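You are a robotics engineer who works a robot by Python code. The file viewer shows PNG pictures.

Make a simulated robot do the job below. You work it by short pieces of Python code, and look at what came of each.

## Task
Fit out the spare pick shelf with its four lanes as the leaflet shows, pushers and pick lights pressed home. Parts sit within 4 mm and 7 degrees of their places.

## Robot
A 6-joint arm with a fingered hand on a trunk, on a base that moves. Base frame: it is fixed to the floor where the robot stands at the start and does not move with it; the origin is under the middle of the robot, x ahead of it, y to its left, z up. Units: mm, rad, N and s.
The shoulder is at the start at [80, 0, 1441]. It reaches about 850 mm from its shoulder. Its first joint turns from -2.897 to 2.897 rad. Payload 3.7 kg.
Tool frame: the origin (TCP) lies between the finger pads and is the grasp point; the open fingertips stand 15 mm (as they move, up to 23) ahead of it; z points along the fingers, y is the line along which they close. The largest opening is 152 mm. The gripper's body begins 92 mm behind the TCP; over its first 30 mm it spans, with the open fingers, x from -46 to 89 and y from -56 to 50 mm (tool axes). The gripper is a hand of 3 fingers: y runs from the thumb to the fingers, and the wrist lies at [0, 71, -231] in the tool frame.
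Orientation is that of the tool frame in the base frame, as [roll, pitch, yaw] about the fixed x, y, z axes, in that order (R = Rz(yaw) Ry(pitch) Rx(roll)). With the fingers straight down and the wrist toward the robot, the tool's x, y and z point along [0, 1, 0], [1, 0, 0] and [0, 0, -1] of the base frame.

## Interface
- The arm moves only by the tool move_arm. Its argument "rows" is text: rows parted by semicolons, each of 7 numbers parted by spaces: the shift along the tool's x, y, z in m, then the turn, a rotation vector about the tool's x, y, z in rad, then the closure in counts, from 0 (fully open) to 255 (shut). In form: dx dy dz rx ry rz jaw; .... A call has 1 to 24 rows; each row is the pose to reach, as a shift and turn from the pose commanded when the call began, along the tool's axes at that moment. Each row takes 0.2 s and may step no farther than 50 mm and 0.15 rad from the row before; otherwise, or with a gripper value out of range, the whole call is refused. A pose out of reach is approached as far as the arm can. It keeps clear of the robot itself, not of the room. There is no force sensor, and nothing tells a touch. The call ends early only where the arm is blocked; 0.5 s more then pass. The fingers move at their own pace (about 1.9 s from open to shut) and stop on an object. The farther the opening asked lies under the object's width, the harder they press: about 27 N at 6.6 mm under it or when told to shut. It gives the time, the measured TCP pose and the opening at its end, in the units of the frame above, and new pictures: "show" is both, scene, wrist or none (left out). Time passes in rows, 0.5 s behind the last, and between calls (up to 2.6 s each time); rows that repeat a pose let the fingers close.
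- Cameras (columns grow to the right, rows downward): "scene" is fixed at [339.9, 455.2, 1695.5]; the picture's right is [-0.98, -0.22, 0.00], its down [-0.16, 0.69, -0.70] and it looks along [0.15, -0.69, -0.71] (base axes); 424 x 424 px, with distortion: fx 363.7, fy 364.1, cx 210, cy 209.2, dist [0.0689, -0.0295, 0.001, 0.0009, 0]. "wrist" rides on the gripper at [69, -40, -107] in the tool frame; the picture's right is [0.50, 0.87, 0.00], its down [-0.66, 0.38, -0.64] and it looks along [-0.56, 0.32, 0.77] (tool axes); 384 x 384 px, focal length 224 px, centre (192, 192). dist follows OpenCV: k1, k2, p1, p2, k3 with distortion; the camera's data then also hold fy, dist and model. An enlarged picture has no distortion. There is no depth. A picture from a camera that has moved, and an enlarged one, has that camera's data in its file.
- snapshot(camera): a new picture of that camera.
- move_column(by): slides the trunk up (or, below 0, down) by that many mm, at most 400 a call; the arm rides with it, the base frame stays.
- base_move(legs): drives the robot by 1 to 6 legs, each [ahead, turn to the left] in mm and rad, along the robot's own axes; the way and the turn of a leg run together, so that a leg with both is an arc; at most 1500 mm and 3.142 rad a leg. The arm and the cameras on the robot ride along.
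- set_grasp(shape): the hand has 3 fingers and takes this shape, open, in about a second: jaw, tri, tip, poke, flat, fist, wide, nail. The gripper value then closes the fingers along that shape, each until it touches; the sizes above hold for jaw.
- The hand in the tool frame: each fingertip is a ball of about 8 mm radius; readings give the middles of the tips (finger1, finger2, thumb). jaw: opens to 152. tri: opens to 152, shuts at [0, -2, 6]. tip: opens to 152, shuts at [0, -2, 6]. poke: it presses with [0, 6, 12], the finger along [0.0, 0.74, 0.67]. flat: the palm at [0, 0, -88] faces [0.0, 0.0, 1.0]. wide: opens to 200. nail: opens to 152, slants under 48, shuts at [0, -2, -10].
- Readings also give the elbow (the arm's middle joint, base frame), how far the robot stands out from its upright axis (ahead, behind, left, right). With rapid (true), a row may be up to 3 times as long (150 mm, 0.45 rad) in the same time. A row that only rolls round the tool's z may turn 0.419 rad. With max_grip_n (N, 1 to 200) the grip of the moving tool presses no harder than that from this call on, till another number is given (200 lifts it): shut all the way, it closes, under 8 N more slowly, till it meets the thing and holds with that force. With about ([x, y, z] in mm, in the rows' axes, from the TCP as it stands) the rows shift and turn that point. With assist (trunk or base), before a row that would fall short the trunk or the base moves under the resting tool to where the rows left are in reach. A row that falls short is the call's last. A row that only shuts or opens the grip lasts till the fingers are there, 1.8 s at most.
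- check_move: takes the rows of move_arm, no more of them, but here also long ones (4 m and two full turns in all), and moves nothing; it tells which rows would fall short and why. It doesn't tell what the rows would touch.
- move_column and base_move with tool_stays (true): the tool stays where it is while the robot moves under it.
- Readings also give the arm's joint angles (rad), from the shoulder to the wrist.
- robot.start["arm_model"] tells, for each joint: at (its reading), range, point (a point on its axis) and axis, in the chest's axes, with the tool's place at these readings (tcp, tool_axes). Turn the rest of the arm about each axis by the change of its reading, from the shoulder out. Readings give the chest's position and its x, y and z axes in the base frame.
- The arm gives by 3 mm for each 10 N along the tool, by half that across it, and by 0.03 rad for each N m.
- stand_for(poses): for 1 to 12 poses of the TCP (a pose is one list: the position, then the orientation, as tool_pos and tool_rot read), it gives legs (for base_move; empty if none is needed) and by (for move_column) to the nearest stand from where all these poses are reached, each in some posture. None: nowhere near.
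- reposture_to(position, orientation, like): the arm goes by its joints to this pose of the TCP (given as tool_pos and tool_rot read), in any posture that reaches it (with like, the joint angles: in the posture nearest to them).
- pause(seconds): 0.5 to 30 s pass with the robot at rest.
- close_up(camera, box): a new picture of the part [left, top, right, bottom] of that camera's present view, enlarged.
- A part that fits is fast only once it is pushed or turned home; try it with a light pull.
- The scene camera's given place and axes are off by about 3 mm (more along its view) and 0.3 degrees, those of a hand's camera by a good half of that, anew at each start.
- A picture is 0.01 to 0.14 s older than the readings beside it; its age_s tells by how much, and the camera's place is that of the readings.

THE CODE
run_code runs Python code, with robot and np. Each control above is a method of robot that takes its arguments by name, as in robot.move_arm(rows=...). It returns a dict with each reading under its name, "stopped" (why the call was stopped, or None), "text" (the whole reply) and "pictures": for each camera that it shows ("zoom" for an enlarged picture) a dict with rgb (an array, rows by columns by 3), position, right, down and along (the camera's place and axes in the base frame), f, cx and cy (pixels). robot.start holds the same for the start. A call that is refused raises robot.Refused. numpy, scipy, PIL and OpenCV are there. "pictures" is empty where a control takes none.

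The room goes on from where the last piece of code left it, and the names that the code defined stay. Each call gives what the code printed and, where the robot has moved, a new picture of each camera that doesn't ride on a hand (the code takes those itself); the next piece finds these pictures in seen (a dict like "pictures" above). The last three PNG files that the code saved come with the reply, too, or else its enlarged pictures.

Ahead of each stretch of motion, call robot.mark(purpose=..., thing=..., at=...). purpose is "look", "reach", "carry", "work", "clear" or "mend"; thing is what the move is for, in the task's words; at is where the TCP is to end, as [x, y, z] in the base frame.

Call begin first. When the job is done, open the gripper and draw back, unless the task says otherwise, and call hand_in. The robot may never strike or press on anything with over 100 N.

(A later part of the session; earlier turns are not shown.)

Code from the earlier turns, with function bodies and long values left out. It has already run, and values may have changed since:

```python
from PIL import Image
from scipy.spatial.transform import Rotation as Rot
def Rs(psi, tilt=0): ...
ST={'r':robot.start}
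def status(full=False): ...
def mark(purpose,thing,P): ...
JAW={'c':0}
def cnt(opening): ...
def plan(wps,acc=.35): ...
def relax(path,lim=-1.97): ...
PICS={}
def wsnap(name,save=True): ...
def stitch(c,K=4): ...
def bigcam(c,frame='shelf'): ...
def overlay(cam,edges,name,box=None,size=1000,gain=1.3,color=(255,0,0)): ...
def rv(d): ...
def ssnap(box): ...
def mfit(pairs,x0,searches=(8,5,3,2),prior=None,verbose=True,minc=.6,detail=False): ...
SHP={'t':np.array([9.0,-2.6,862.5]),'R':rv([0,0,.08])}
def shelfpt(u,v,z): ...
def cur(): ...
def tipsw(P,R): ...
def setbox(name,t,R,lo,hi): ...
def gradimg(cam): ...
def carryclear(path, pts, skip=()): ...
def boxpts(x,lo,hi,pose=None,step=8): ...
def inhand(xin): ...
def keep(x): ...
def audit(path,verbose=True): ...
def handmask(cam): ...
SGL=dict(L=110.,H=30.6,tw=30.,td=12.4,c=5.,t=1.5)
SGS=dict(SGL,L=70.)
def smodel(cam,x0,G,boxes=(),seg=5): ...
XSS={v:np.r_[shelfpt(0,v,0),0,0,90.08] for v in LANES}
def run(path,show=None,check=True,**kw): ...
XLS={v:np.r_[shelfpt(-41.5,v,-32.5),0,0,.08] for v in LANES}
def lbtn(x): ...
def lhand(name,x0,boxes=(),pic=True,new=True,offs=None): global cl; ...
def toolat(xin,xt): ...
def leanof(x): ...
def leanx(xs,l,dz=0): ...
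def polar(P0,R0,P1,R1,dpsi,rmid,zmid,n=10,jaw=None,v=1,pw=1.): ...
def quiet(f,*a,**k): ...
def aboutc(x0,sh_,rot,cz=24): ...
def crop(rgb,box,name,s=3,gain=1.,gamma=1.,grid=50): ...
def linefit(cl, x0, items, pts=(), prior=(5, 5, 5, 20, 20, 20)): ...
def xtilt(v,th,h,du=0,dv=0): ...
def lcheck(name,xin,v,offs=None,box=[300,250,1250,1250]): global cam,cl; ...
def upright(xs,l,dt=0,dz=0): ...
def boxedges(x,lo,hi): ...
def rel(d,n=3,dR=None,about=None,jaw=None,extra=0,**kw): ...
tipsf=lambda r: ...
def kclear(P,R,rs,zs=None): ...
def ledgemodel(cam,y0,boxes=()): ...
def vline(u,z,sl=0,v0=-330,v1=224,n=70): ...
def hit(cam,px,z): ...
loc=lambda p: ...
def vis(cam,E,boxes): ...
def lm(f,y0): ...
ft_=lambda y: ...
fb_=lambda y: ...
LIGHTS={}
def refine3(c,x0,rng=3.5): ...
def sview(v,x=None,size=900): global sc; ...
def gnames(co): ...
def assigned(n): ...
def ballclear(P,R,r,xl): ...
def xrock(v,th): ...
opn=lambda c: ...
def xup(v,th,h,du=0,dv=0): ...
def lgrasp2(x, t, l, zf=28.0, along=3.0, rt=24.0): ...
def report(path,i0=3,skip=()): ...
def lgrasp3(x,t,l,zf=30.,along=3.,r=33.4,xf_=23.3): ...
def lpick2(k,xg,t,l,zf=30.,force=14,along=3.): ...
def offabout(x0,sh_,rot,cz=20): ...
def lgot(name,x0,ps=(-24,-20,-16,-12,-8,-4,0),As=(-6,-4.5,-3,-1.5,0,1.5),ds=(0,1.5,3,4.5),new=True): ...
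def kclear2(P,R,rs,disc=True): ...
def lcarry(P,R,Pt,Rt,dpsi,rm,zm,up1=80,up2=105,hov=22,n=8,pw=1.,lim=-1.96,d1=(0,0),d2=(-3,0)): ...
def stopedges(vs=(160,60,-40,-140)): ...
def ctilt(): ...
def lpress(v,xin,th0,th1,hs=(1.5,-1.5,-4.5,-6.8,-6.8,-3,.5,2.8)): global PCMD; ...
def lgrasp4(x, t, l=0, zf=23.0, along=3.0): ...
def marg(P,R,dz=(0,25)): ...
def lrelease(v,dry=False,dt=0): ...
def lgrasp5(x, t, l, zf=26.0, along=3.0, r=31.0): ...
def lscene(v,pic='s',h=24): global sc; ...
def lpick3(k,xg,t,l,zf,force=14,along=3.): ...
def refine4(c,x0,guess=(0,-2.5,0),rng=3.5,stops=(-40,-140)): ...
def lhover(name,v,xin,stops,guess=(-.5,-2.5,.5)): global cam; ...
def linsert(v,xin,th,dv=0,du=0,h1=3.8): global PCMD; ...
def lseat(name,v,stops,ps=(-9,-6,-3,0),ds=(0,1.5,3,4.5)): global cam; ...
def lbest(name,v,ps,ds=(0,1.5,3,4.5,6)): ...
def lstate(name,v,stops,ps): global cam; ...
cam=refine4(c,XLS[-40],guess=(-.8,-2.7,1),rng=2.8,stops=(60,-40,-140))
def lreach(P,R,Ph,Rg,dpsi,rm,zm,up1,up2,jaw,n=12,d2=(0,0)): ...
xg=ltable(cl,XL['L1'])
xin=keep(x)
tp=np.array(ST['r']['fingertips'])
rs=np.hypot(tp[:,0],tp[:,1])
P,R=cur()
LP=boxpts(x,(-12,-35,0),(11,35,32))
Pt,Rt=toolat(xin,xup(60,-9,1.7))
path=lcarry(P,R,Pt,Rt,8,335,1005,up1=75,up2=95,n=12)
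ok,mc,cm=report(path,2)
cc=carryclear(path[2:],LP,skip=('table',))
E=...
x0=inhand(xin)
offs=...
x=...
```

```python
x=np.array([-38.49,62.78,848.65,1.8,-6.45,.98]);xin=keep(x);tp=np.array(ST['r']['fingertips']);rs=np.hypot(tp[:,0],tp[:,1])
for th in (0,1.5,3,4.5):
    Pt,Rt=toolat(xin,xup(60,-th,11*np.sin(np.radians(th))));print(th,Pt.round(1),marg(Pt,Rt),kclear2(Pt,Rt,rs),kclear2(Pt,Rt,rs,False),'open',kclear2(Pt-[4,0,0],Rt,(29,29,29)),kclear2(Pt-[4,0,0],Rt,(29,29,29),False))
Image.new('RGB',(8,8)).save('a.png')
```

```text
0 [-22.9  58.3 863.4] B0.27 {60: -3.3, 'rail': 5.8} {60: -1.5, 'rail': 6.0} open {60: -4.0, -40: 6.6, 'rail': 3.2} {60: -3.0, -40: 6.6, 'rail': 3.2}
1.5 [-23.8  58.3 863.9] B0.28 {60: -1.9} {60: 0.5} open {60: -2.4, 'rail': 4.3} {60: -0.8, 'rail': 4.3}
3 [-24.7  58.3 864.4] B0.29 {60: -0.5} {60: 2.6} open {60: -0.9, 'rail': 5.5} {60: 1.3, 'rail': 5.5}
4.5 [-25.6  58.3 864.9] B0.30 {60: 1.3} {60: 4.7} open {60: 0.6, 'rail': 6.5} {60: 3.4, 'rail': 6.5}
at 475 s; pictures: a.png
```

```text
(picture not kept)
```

```python
wps=[]
for h,vv,b_ in ((12.5,.2,1.5),(8.4,.1,.5),(3.8,.07,0)):
    Pt,Rt=toolat(xin,xup(60,-2.5,h,-.1 if h>7 else .15));wps.append(dict(P=Pt,R=Rt,v=vv,b=b_))
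pa=plan(wps);assert audit(pa);mark('carry','pick light',Pt);run(pa);status();PCMD=(Pt,Rt);print('chest tilt',ctilt())
x=lhover('l1b',60,xin,(160,60,-40));print('lag',(cur()[0]-PCMD[0]).round(1));sview(60,x)
```

```text
rows 6 min margin 0.33 at 2 elbow min 1.72 body 83 at 0 max dq 0.03 zmin 868 end q [-1.51 -0.05  0.    1.72  0.7  -1.66  1.54]
t 476.8 stopped None | P [-24.7  57.  869.3] psi 359.73 rx -0.26 tilt -3.09 | open 28.7 q [-1.511, -0.061, 0.0, 1.738, 0.698, -1.663, 1.543]
   S [  20. -233. 1450.] h -1.5 tips [[12.0, 6.4, 2.6], [-12.2, 6.3, 3.3], [0.6, -26.2, 7.6]]
chest tilt [-0.2 -0.4]
fit [-0.93 -1.88  0.17  0.11  0.23  0.07] sd [0.02 0.02 0.02 0.02 0.02 0.01] n [320] mad [0.25]
scores [7.47, 7.47, 7.39, 7.21] [-32.44  57.14 835.46  -1.89  -2.31  -0.37]
moved in its own frame [-0.6  -0.84  0.17] [-2.03  0.43 -0.47]
scores [7.6] [-32.45  57.15 835.52  -1.89  -2.34  -0.37]
moved in its own frame [-0.01  0.01  0.07] [-0.   -0.03  0.  ]
lean in hand -1.8 [[16.3, 12.9, 31.5], [16.2, -11.1, 28.8], [-16.4, 2.0, 26.5]]
TCP [-23.75  58.91 869.13] light - seat [ 0.14 -0.19  5.52 -1.89 -2.34 -0.45] vs. held before [-0.62 -0.83  0.2  -2.02  0.4  -0.51]
lag [0.5 0.6 1.6]
at 477 s; pictures: scene, a.png, s.png
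```

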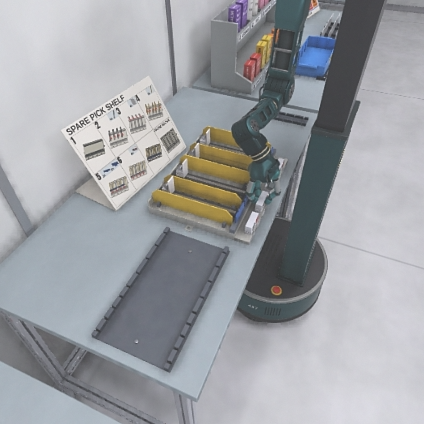

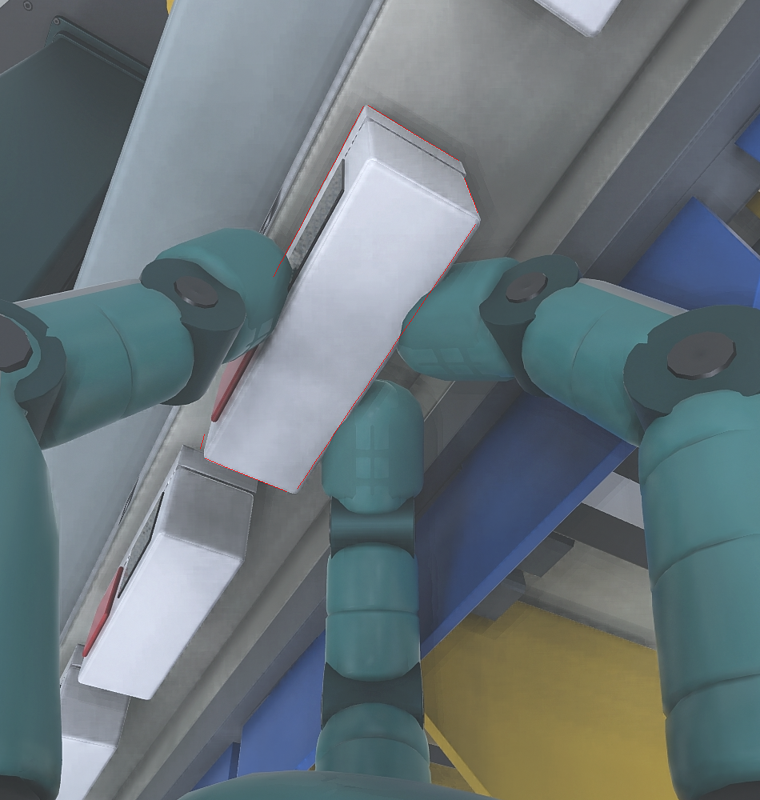

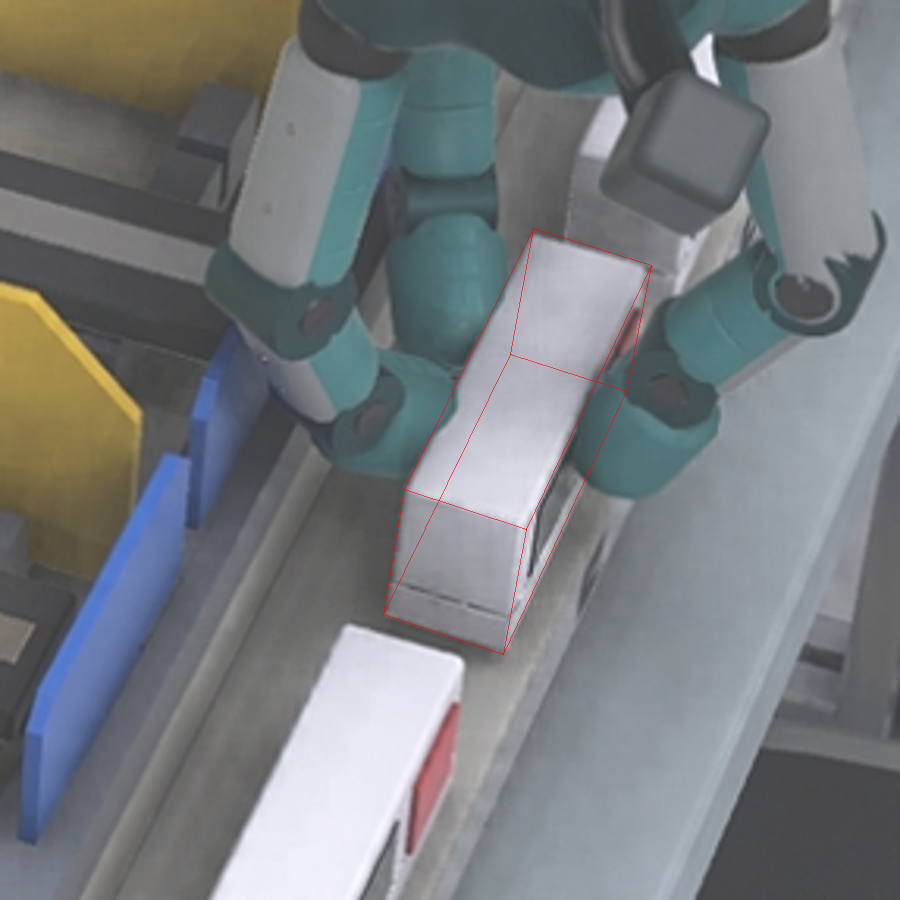

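```python
lpress(60,xin,2.5,1.3,hs=(1.5,-1.5,-4.5,-7,-8))
c=wsnap('l1c',False);stitch(c)
cam=refine4(c,XLS[60],guess=(-.8,-2.4,.7),rng=2.8,stops=(160,60,-40));ST['pose']=c['pose'];x=lbest('l1c',60,np.arange(-9,4,1.5),ds=(0,1,2,3,4,5))
print('tips in light',((tipsw(*cur())-x[:3])@rv(x[3:])).round(1).tolist(),'lag',(cur()[0]-PCMD[0]).round(1));sview(60)
```

```text
t 478.3 stopped None | P [-23.7  56.9 863.7] psi 359.74 rx 1.06 tilt -2.92 | open 30.7 q [-1.491, -0.052, 0.0, 1.696, 0.721, -1.655, 1.51]
   S [  21. -234. 1451.] h -1.5 tips [[11.4, 7.0, 1.6], [-12.0, 6.6, 1.9], [0.6, -26.2, 7.6]]
chest tilt [-0.3 -1.7]
fit [-0.9  -1.57  1.47 -0.07 -0.18  0.05] sd [0.03 0.03 0.03 0.02 0.03 0.01] n [291] mad [0.28]
score 7.2 TCP [-22.85  58.47 862.23] light - seat [ 1.15 -1.14 -0.73 -1.67 -2.47 -0.68]
tips in light [[16.9, 12.9, 31.5], [16.4, -10.4, 29.4], [-16.7, 2.4, 26.8]] lag [0.7 0.1 6.6]
at 478 s; pictures: scene, a.png, s.png
```

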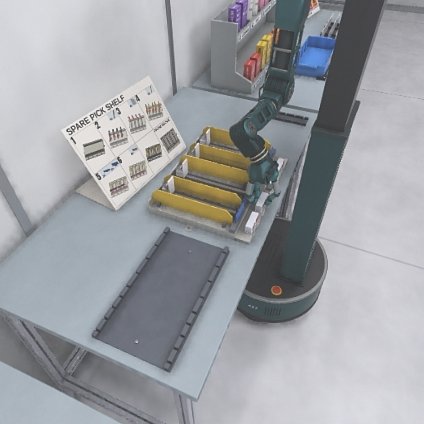

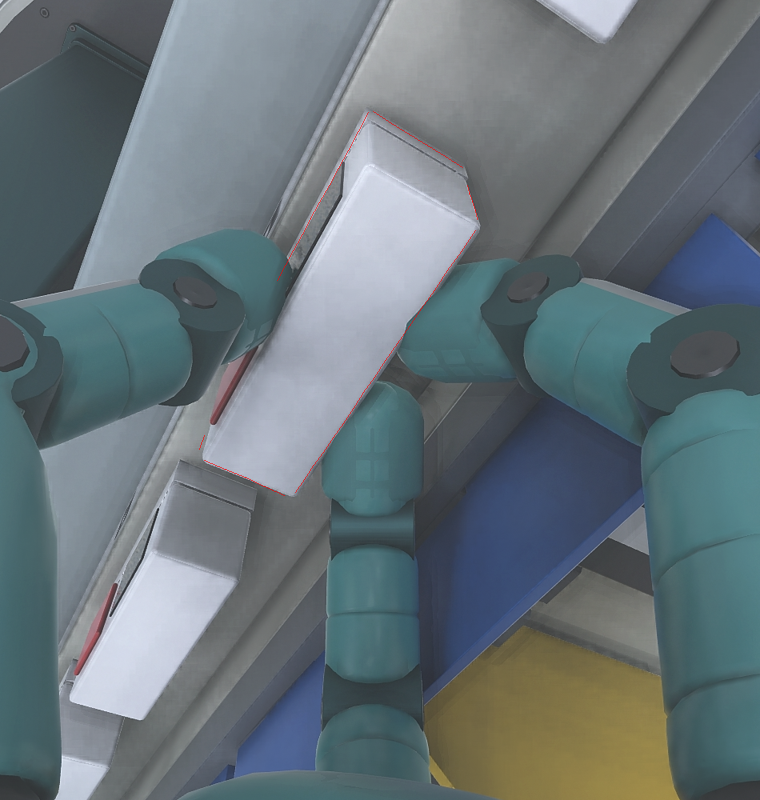

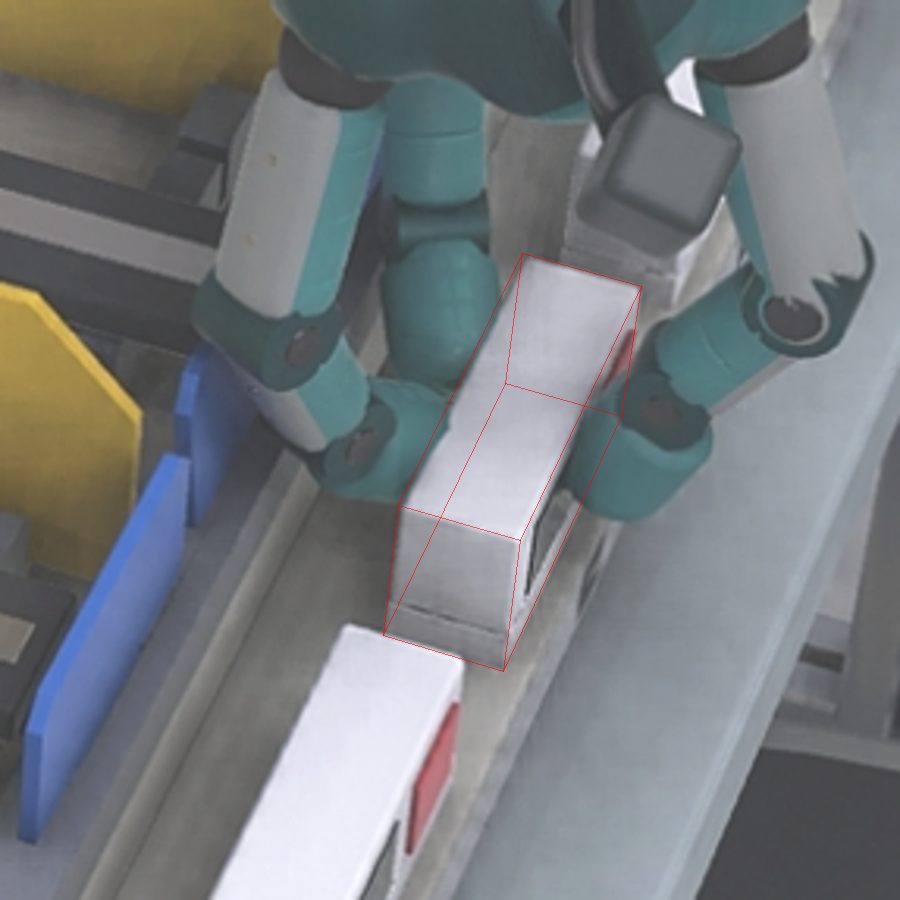

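```python
P,R=PCMD;ST['pose']=PCMD
pa=[(P+d,R,JAW['c']) for d in ([0,0,3.5],[0,0,7],[0,0,9.4])];mark('work','pick light',P+[0,0,7]);run(pa);status();PCMD=pa[-1][:2];print('chest',ctilt())
c=wsnap('l1d',False);stitch(c)
cam=refine4(c,XLS[60],guess=(-.8,-2.4,.7),rng=2.8,stops=(160,-40));ST['pose']=c['pose'];x=lbest('l1d',60,np.arange(-9,4,1.5),ds=(0,1,2,3,4,5))
print('tips in light',((tipsw(*cur())-x[:3])@rv(x[3:])).round(1).tolist(),'lag',(cur()[0]-PCMD[0]).round(1));sview(60)
```

```text
t 479.1 stopped None | P [-22.4  56.8 865.2] psi 359.73 rx 1.01 tilt -2.64 | open 27.9 q [-1.491, -0.056, 0.0, 1.71, 0.717, -1.663, 1.518]
   S [  21. -233. 1450.] h -1.5 tips [[11.4, 7.0, 1.6], [-12.7, 6.3, 3.9], [0.6, -26.2, 7.6]]
chest [-0.1  0.2]
fit [ 0.11 -4.52  1.5  -0.1  -0.09  0.03] sd [0.03 0.03 0.04 0.03 0.03 0.01] n [298] mad [0.29]
score 5.8 TCP [-22.52  61.36 863.71] light - seat [ 0.62 -0.18 -3.22 -0.22  0.17 -0.23]
tips in light [[16.3, 15.5, 35.8], [15.5, -8.4, 32.3], [-17.0, 5.2, 29.8]] lag [ 1.   3.  -1.3]
at 479 s; pictures: scene, a.png, s.png
```

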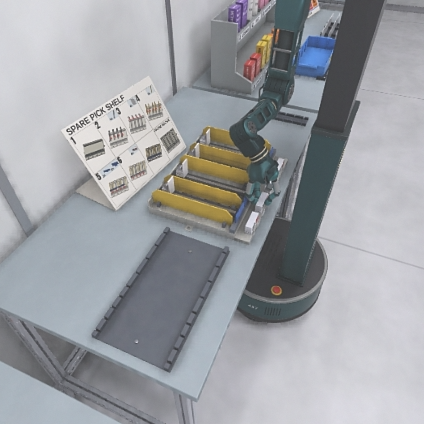

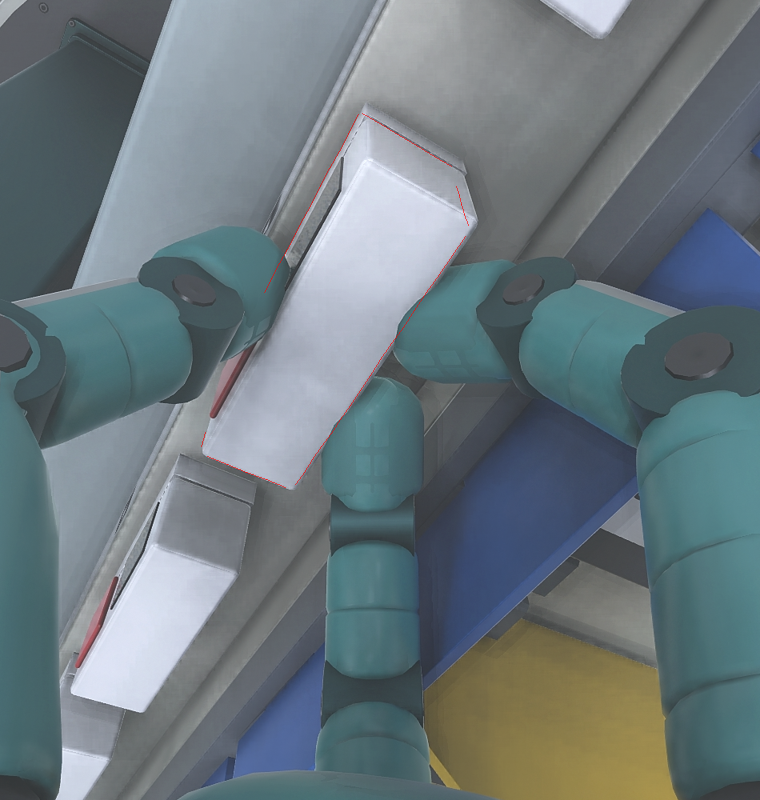

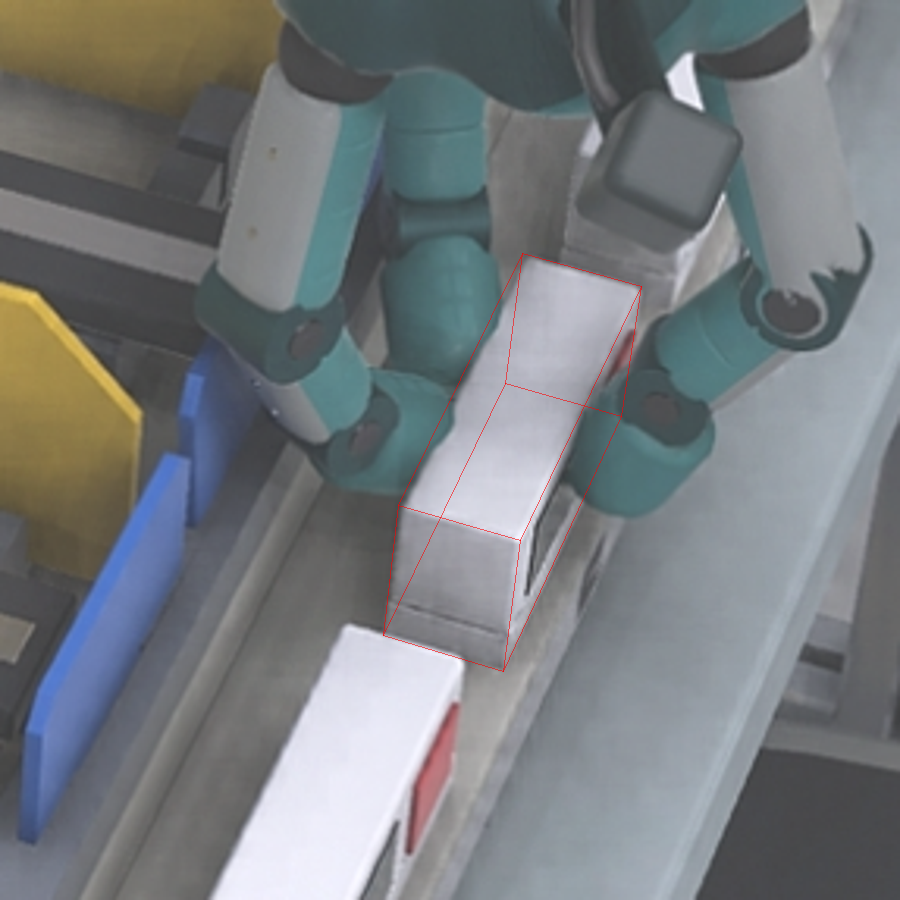

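```python
P,R=PCMD;ST['pose']=PCMD;tc=P+R@[0,-5,5];pa=[]
for du,dz,l,o in ((0,-1.6,0,26),(-.6,-1.5,.5,33),(-3,-.5,3,39),(-4,1.5,6,45),(-4,3,7,47)):
    D=rv([0,-l,0]);pa.append((tc+D@(P-tc)+[du,0,dz],D@R,cnt(o)));r__=o/2+8 if o>30 else 13.5
    print(kclear2(*pa[-1][:2],(r__,r__,max(r__,26))),kclear2(*pa[-1][:2],(r__,r__,max(r__,26)),False),(pa[-1][0]+tipsf(r__)@pa[-1][1].T-XLS[60][:3]).round(1).tolist())
assert audit(pa);mark('clear','pick light',pa[-1][0]);run(pa);status();PCMD=pa[-1][:2]
tp=np.array(ST['r']['fingertips']);print((PCMD[0]+tp@PCMD[1].T-XLS[60][:3]).round(1).tolist())
x60=lscene(60,'a');sview(60)
```

```text
{60: -2.5, 'rail': 6.6} {60: -0.1, 'rail': 6.9} [[15.8, 13.0, 26.9], [15.6, -10.4, 25.7], [-4.5, 1.4, 26.6]]
{60: -2.5, 'rail': 2.6} {60: -2.5, 'rail': 2.6} [[20.8, 22.4, 27.5], [20.5, -19.9, 25.4], [-16.1, 1.5, 26.7]]
{60: 0.3, 'rail': 4.4} {60: 1.1, 'rail': 4.4} [[19.9, 25.0, 29.5], [19.7, -22.5, 27.1], [-21.4, 1.5, 26.8]]
{60: 3.9, 'rail': 4.8} {60: 3.9, 'rail': 4.8} [[20.4, 27.6, 32.7], [20.3, -25.1, 30.1], [-25.2, 1.6, 27.3]]
{60: 4.3, 'rail': 4.7} {60: 4.6, 'rail': 4.7} [[20.9, 28.5, 34.7], [20.8, -26.0, 31.9], [-26.1, 1.6, 28.3]]
rows 5 min margin 0.35 at 0 elbow min 1.70 body 83 at 4 max dq 0.05 zmin 863 end q [-1.61 -0.06  0.    1.75  0.59 -1.63  1.62]
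t 480.7 stopped None | P [-26.9  56.6 869.6] psi 359.57 rx -6.04 tilt -2.71 | open 48.6 q [-1.607, -0.059, 0.0, 1.758, 0.593, -1.63, 1.625]
   S [  21. -233. 1450.] h -1.5 tips [[29.4, 16.0, 5.6], [-28.2, 16.4, 5.8], [0.3, -32.1, 6.1]]
[[21.0, 30.5, 36.2], [21.3, -27.0, 33.1], [-26.8, 1.8, 29.1]]
fit [ 0.08  1.21 -4.83] sd [0.3  0.35 0.69] n [16] mad [0.27]
60 [ 7.4  0.   1.   3.  -7. ] u,h,tilt [ 0.08  1.21 -4.83]
at 481 s; pictures: scene, a.png, s.png
```

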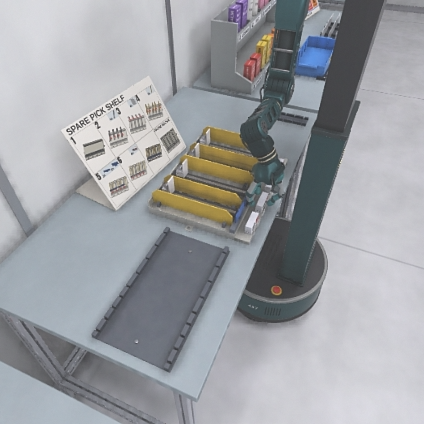

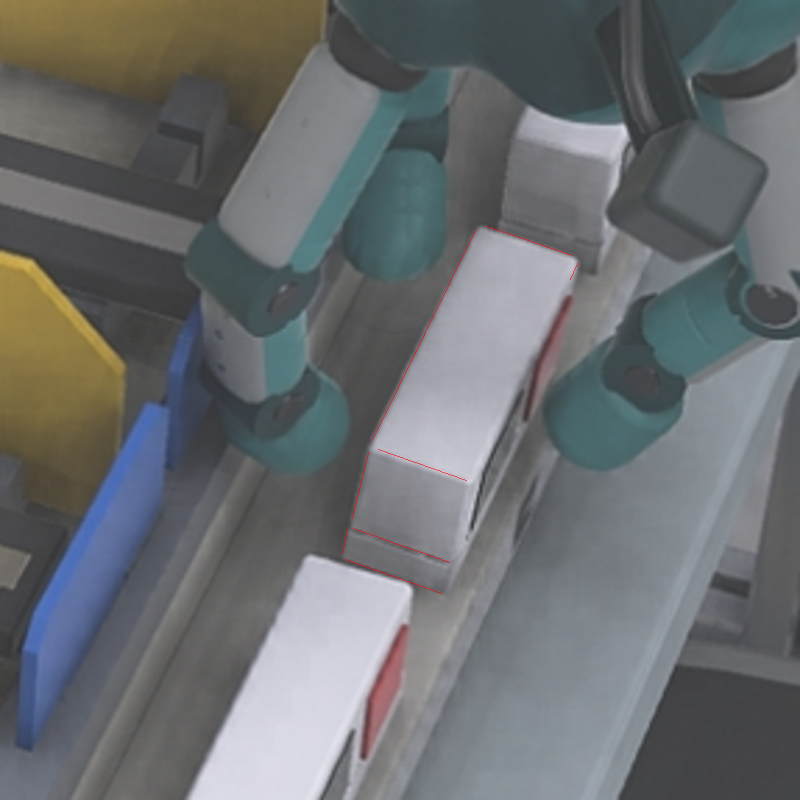

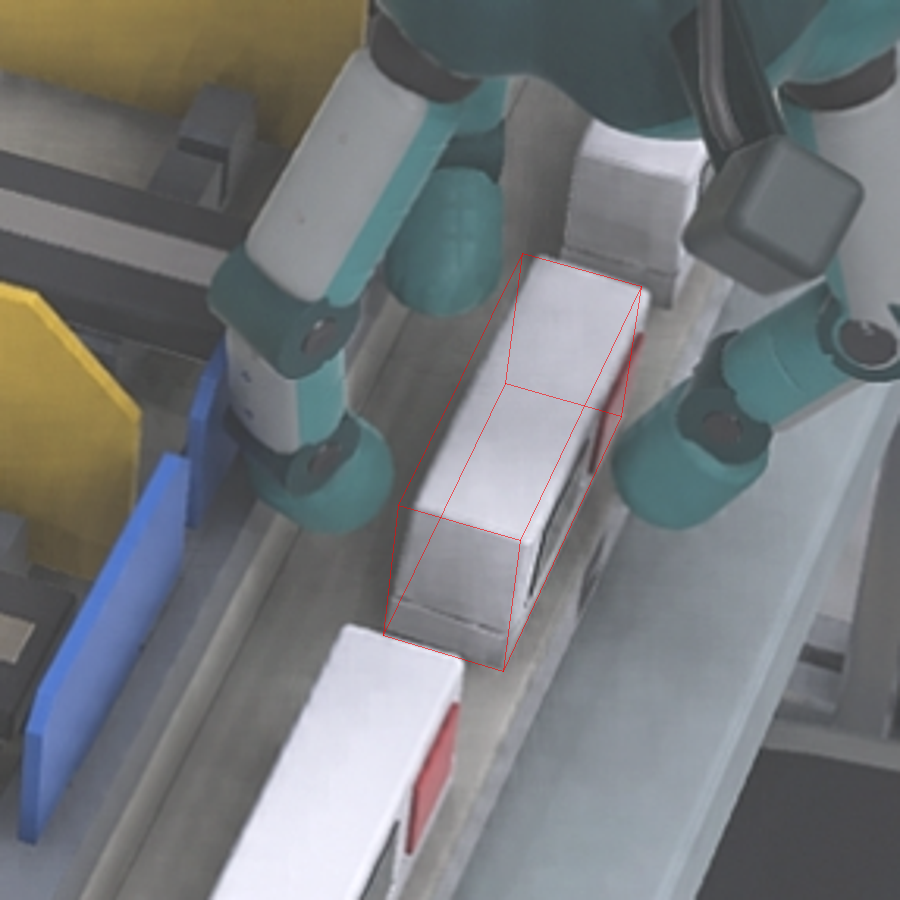

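```python
ST['pose']=PCMD;P,R=PCMD;R6=rv([0,-2,0])@Rs(0.08,0);Ph=np.array([-33.8,XLS[60][1],888.5])
wps=[dict(P=P+[-1,0,21],v=.45,b=3),dict(P=Ph,R=R6,jaw=255,v=.12)]
pa=plan(wps);pa+=pa[-1:]*2;assert audit(pa)
for p,r,j in pa: print(p.round(1),j,ballclear(p,r,opn(j)/2+8,x60))
mark('work','pick light',Ph);run(pa,max_grip_n=25);status();PCMD=pa[-1][:2]
c=wsnap('l1e',False);stitch(c)
cam=refine4(c,XLS[60],guess=(-.8,-2.2,.9),rng=2.1,stops=(160,60,-40));ST['pose']=c['pose'];x=lbest('l1e',60,np.arange(-9,3,1.5),ds=(0,1,2,3))
print('tips in seat frame',(tipsw(*cur())-XLS[60][:3]).round(1).tolist(),'lag',(cur()[0]-PCMD[0]).round(1));overlay(cam,list(cam['E'])+stopedges((160,60,-40)),'b',box=[250,0,1536,1250],size=1000,gain=1.2)
```

```text
rows 10 min margin 0.28 at 7 elbow min 1.78 body 83 at 1 max dq 0.05 zmin 875 end q [-1.57 -0.02  0.    1.78  0.67 -1.73  1.66]
[-28.5  58.3 875.1] 176 [7.2 5.6 5.9]
[-29.1  58.3 888. ] 176 [16.5 14.1 14. ]
[-30.   58.2 889.4] 190 [15.7 13.9 13.9]
[-30.8  58.  889.2] 203 [14.  12.7 12.9]
[-31.6  57.8 889. ] 217 [12.6 11.7 12.2]
[-32.4  57.7 888.8] 231 [11.6 11.2 11.8]
[-33.2  57.5 888.6] 244 [11.1 11.  11.7]
[-33.8  57.3 888.5] 255 [11.  11.  11.6]
[-33.8  57.3 888.5] 255 [11.  11.  11.6]
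[-33.8  57.3 888.5] 255 [11.  11.  11.6]
t 483.2 stopped None | P [-34.2  56.2 888.3] psi 0.31 rx -2.04 tilt -0.06 | open 0.0 q [-1.571, -0.03, 0.0, 1.787, 0.674, -1.735, 1.66]
   S [  21. -233. 1450.] h -1.5 tips [[6.0, 4.5, 6.0], [-6.3, 4.1, 6.7], [-0.2, -6.6, 6.3]]
fit [-1.25 -1.88  0.52  0.02  0.04  0.11] sd [0.02 0.04 0.03 0.03 0.02 0.01] n [288] mad [0.31]
score 7.8 TCP [-32.95  58.12 887.78] light - seat [ 1.66 -0.08  0.67 -0.73 -7.26 -0.11]
tips in seat frame [[4.3, 6.8, 52.0], [4.0, -5.5, 51.2], [-6.7, 0.6, 51.2]] lag [ 0.8  0.8 -0.7]
at 483 s; pictures: scene, a.png, b.png
```

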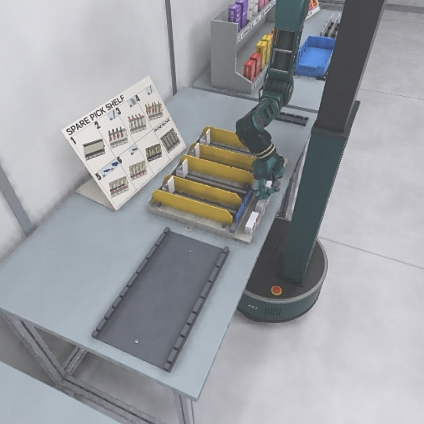

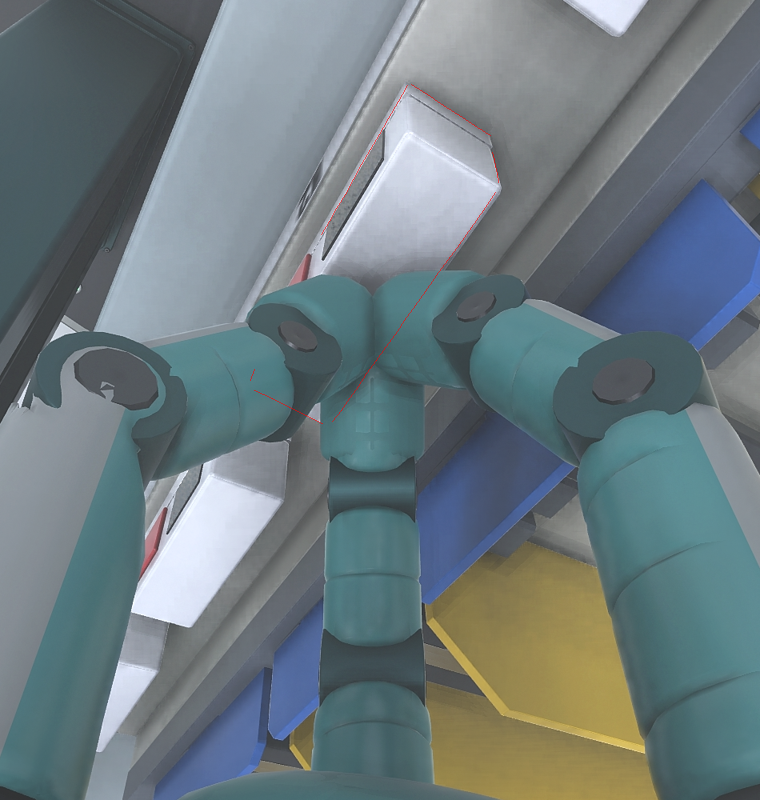

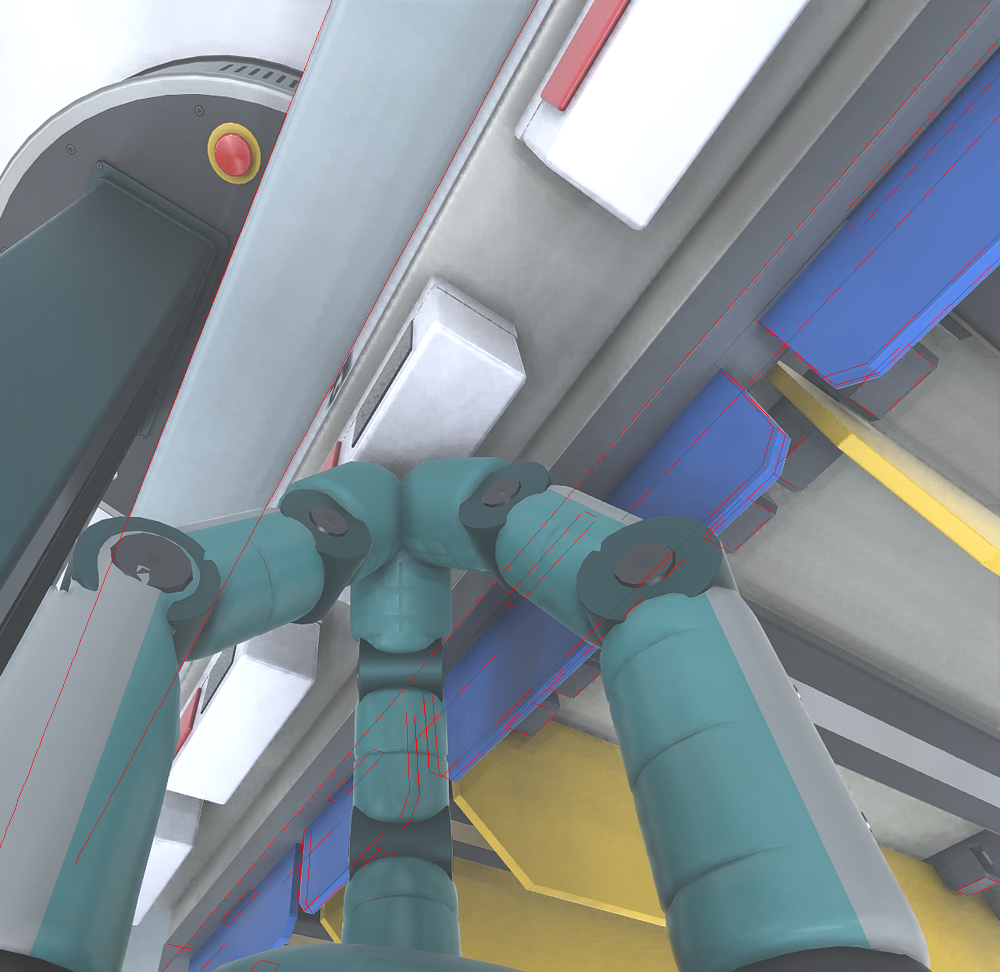

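```python
P,R=cur()
pa=[(P+d,R,255) for d in ([-1.5,-.6,-3],[-1.8,-.8,-6.2],[-1.1,-.8,-8.5],[0.1,-.8,-11.5],[1.1,-.8,-14.5],[1.5,-.8,-16.3])]
mark('work','pick light',P+[1,0,-7.5]);run(pa);status();PCMD=pa[-1][:2]
c=wsnap('l1f',False);stitch(c)
cam=refine4(c,XLS[60],guess=(-.8,-2.2,.9),rng=2.1,stops=(160,60,-40));ST['pose']=c['pose'];x=lbest('l1f',60,np.arange(-9,6,1.5),ds=(0,1,2,3))
print('tips in seat frame',(tipsw(*cur())-XLS[60][:3]).round(1).tolist(),'lag',(cur()[0]-PCMD[0]).round(1));sview(60)
```

```text
t 484.6 stopped None | P [-34.8  55.4 883.1] psi 0.36 rx -1.70 tilt -0.40 | open 0.0 q [-1.566, -0.03, 0.0, 1.756, 0.675, -1.71, 1.634]
   S [  21. -235. 1450.] h -1.5 tips [[6.2, 3.4, 5.3], [-5.0, 2.8, 6.3], [0.7, -6.0, 5.9]]
fit [-1.82 -1.98  2.13 -0.04  0.11  0.09] sd [0.02 0.03 0.03 0.02 0.02 0.01] n [337] mad [0.22]
score 7.7 TCP [-32.94  57.4  880.98] light - seat [ 0.45 -0.25 -0.03 -0.54 -1.54 -0.36]
tips in seat frame [[3.2, 6.4, 45.8], [2.7, -4.8, 44.7], [-6.2, 0.8, 44.9]] lag [-1.5  0.1  9.5]
at 485 s; pictures: scene, a.png, s.png
```

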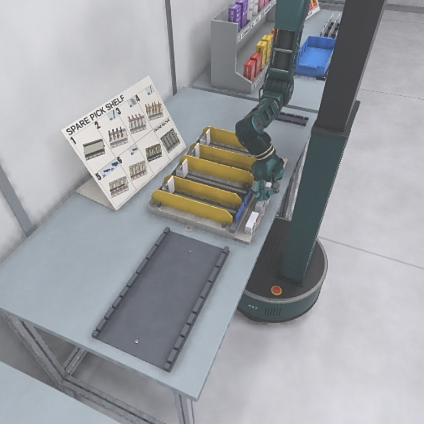

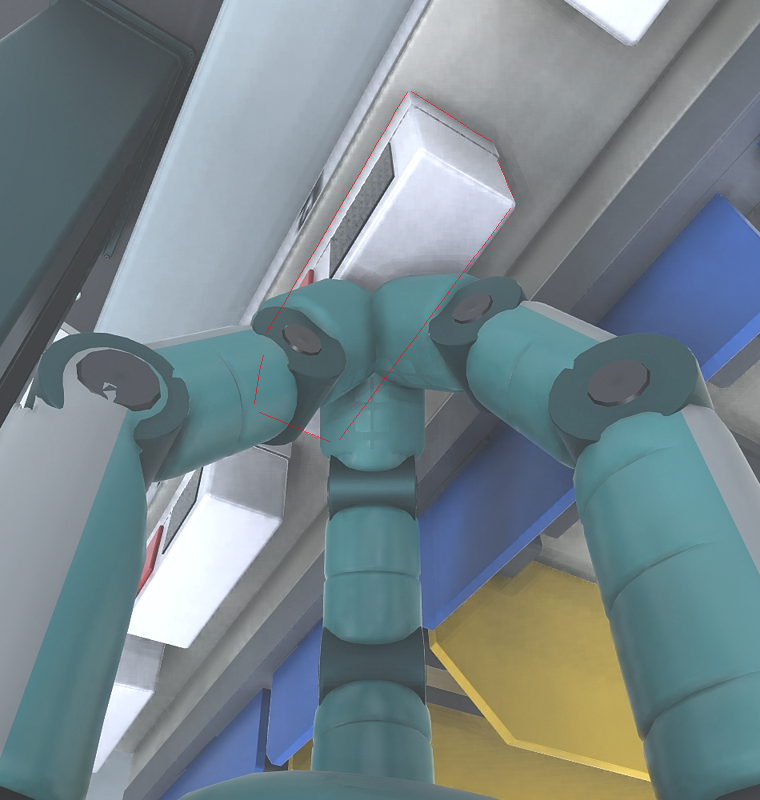

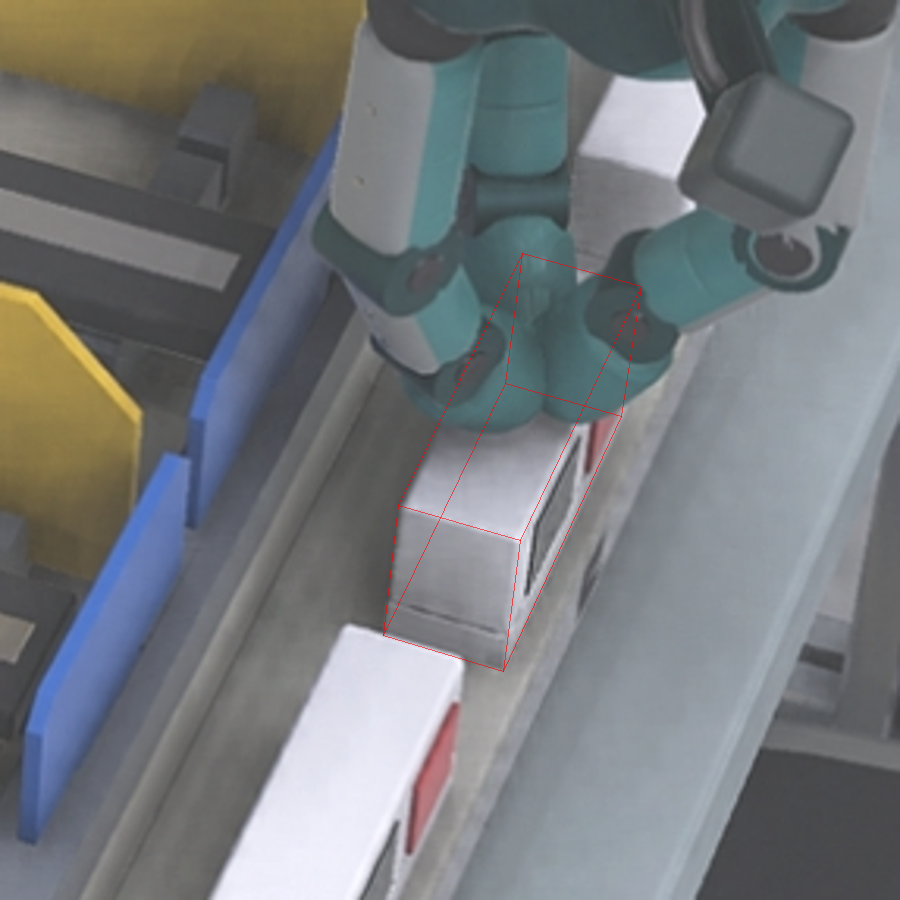

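```python
LIGHTS[60]=XLS[60].copy();setbox('li60',XLS[60][:3],rv(XLS[60][3:]),(-12,-35,0),(11,35,32))
ST['pose']=PCMD;P,R=PCMD;Pe=np.array([-55.,170,1010]);Re=rv([0,-8,0])@Rs(0,-6)
wps=[dict(P=P+[-2,0,50],v=.7,b=20),dict(P=Pe,R=Re,jaw=0,v=.6)]
pa=relax(plan(wps),-1.96);pa+=pa[-1:]*3;ok,mc,cm=report(pa,3);assert ok and mc>15 and cm>30
mark('clear','pick light',Pe);run(pa,max_grip_n=200);status()
c=wsnap('end',False);stitch(c);Image.fromarray(bigcam(c)['rgb']).resize((1200,1200),Image.LANCZOS).save('w.png')
sc=ssnap([140,110,300,255]);Image.fromarray(sc['rgb']).resize((int(sc['rgb'].shape[1]*1.4),int(sc['rgb'].shape[0]*1.4)),Image.BICUBIC).save('s.png')
```

```text
rows 12 min margin 0.09 at 8 elbow min 1.74 body 66 at 8 max dq 0.08 zmin 879 end q [-1.7   0.32  0.    1.8   0.59 -1.91  1.89]
clearance [('dv120', (44, 0, 0)), ('sp60', (46, 0, 5)), ('sp160', (49, 0, 0)), ('li60', (67, 0, 5))]
hand to column 136
max lean 10 zmax 1010
t 487.5 stopped None | P [ -54.   168.2 1010.8] psi 359.74 rx -7.84 tilt -5.83 | open 122.9 q [-1.696, 0.316, 0.0, 1.822, 0.588, -1.918, 1.901]
   S [  21. -232. 1450.] h -1.5 tips [[63.3, 37.3, 6.2], [-65.3, 37.7, 7.1], [0.5, -73.6, 5.7]]
at 488 s; pictures: scene, w.png, s.png
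```

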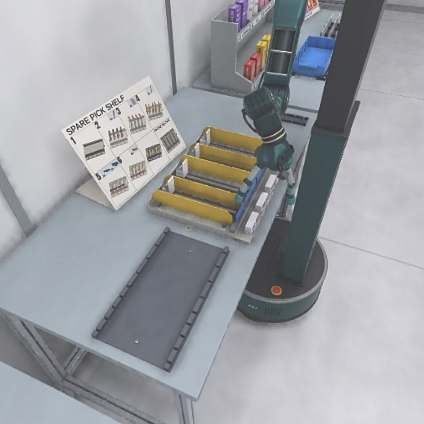

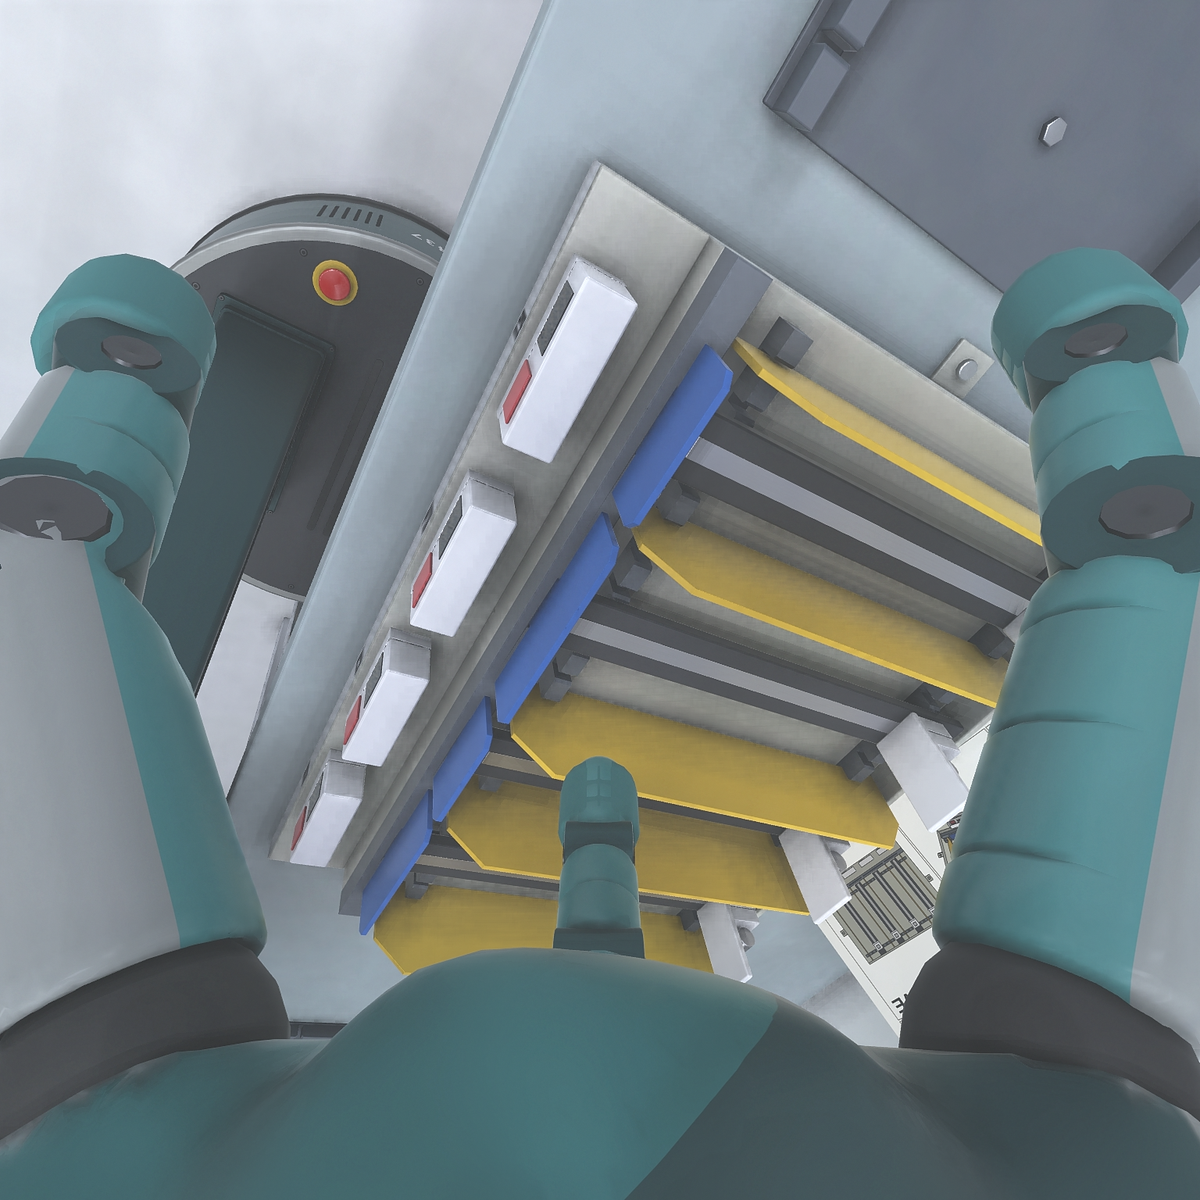

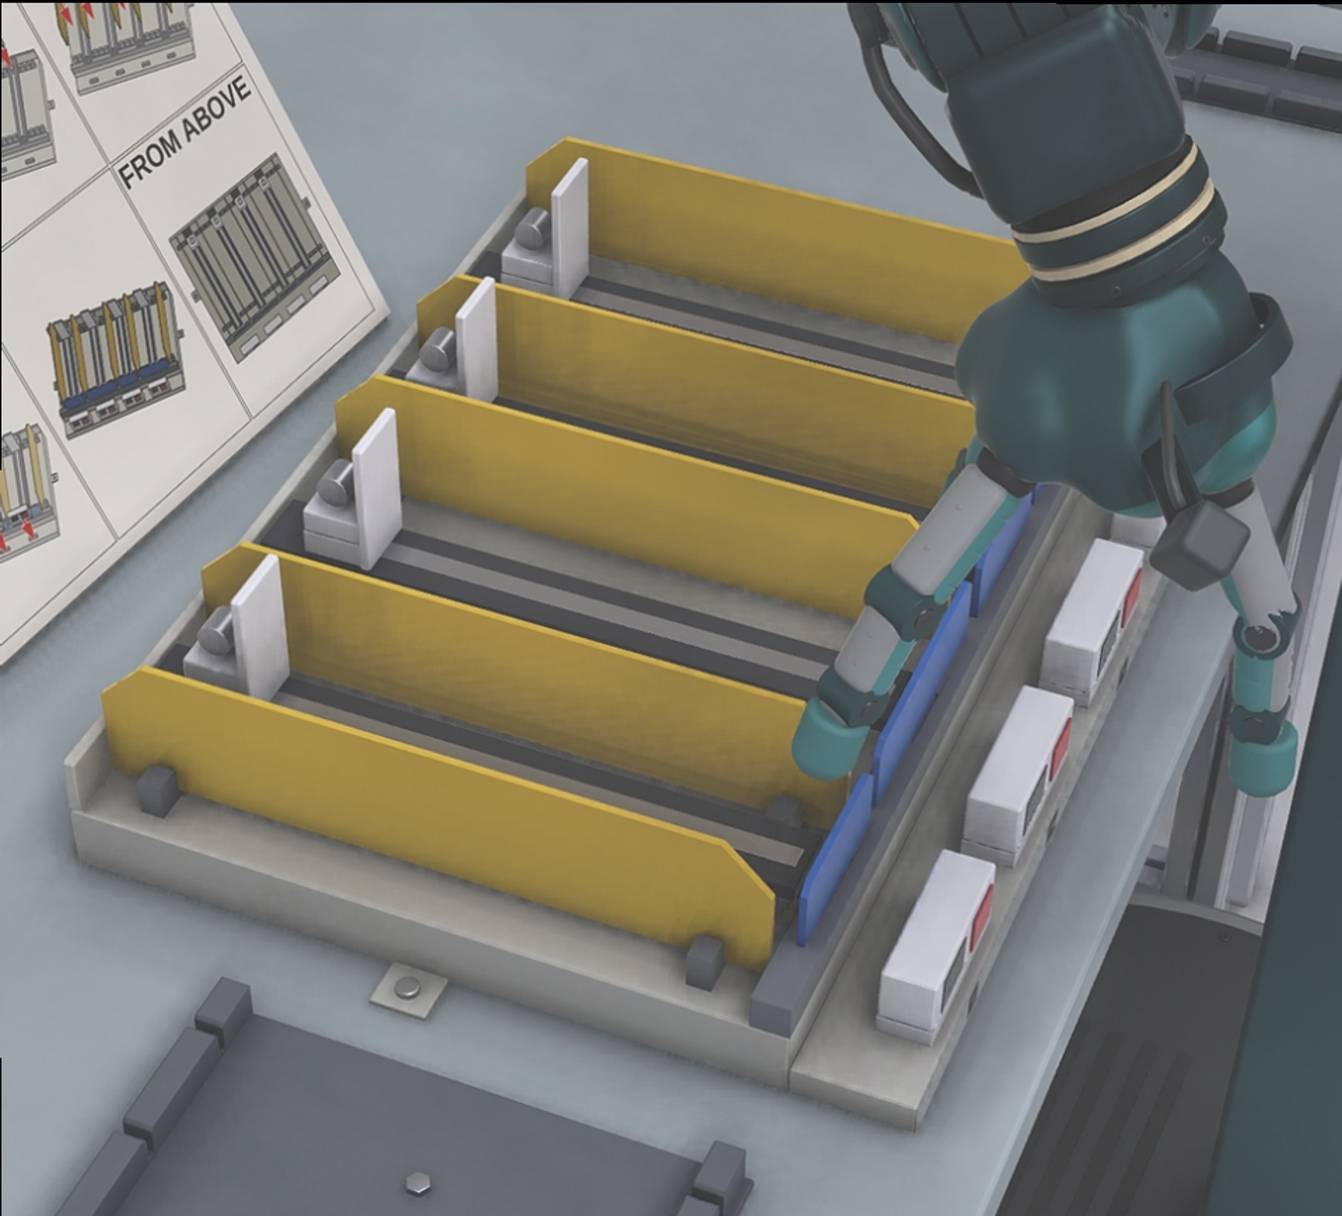

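```python
for v in (160,60,-40): lscene(v,'a')
c=PICS['end'];cam=refine4(c,XLS[160],guess=(-.8,-2.2,.9),rng=2.8,stops=());cl=handmask(cam);gradimg(cl)
for v in (160,60,-40,-140):
    G=SGS if v in (160,-40) else SGL;x0=XSS[v].copy()
    bx_=[(SHP['t'],SHP['R'],np.array([-7.5,-225,-40]),np.array([7.5,225,-.2]))]
    m=smodel(cl,x0,G,bx_);R_=rv(x0[3:])
    def f(y): return m(np.r_[x0[:3]+[y[0],y[1],0],np.degrees(Rot.from_matrix(rv([0,y[2],y[3]])@R_).as_rotvec())])
    y=mfit([(cl,f)],np.zeros(4),searches=(6,4,3,2),prior=[1,2,6,3],verbose=False);print('stop',v,'du,dv,lean,yaw',y.round(1))
E=stopedges()
for v in XLS: E+=boxedges(XLS[v],(-11,-35,31.6),(11,35,31.7))
for v in (200,120,0,-80,-200): E+=[(shelfpt(30,v+s_,47.5),shelfpt(260,v+s_,47.5)) for s_ in (-1.5,1.5)]
overlay(cam,E,'b',box=[300,280,1400,1300],size=1300,gain=1.15)
s2=ssnap([118,140,185,200]);Image.fromarray(s2['rgb']).resize((int(s2['rgb'].shape[1]*2.8),int(s2['rgb'].shape[0]*2.8)),Image.BICUBIC).save('c.png')
```

```text
fit [-0.38  1.16 -0.61] sd [0.28 0.36 0.62] n [20] mad [0.15]
160 [ 7.6 -1.  -0.5  1.  -1. ] u,h,tilt [-0.38  1.16 -0.61]
fit [ 0.03  0.27 -1.1 ] sd [0.31 0.23 0.71] n [20] mad [0.21]
60 [ 7.7  0.5 -0.5  1.  -3. ] u,h,tilt [ 0.03  0.27 -1.1 ]
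fit [-0.12  0.1  -1.  ] sd [0.32 0.26 0.72] n [21] mad [0.32]
-40 [ 7.5 -0.5  0.5  2.  -3. ] u,h,tilt [-0.12  0.1  -1.  ]
fit [ 1.09 -1.94  0.85  0.05  0.05  0.07] sd [0.09 0.1  0.11 0.02 0.03 0.01] n [413] mad [0.24]
stop 160 du,dv,lean,yaw [ 0.4 -0.3 -0.1 -0.3]
stop 60 du,dv,lean,yaw [ 1.1  0.1 -0.1 -0. ]
stop -40 du,dv,lean,yaw [ 0.2 -0.1 -0.1  0.1]
stop -140 du,dv,lean,yaw [ 0.6  0.2  0.  -0.4]
at 488 s; pictures: a.png, b.png, c.png
```

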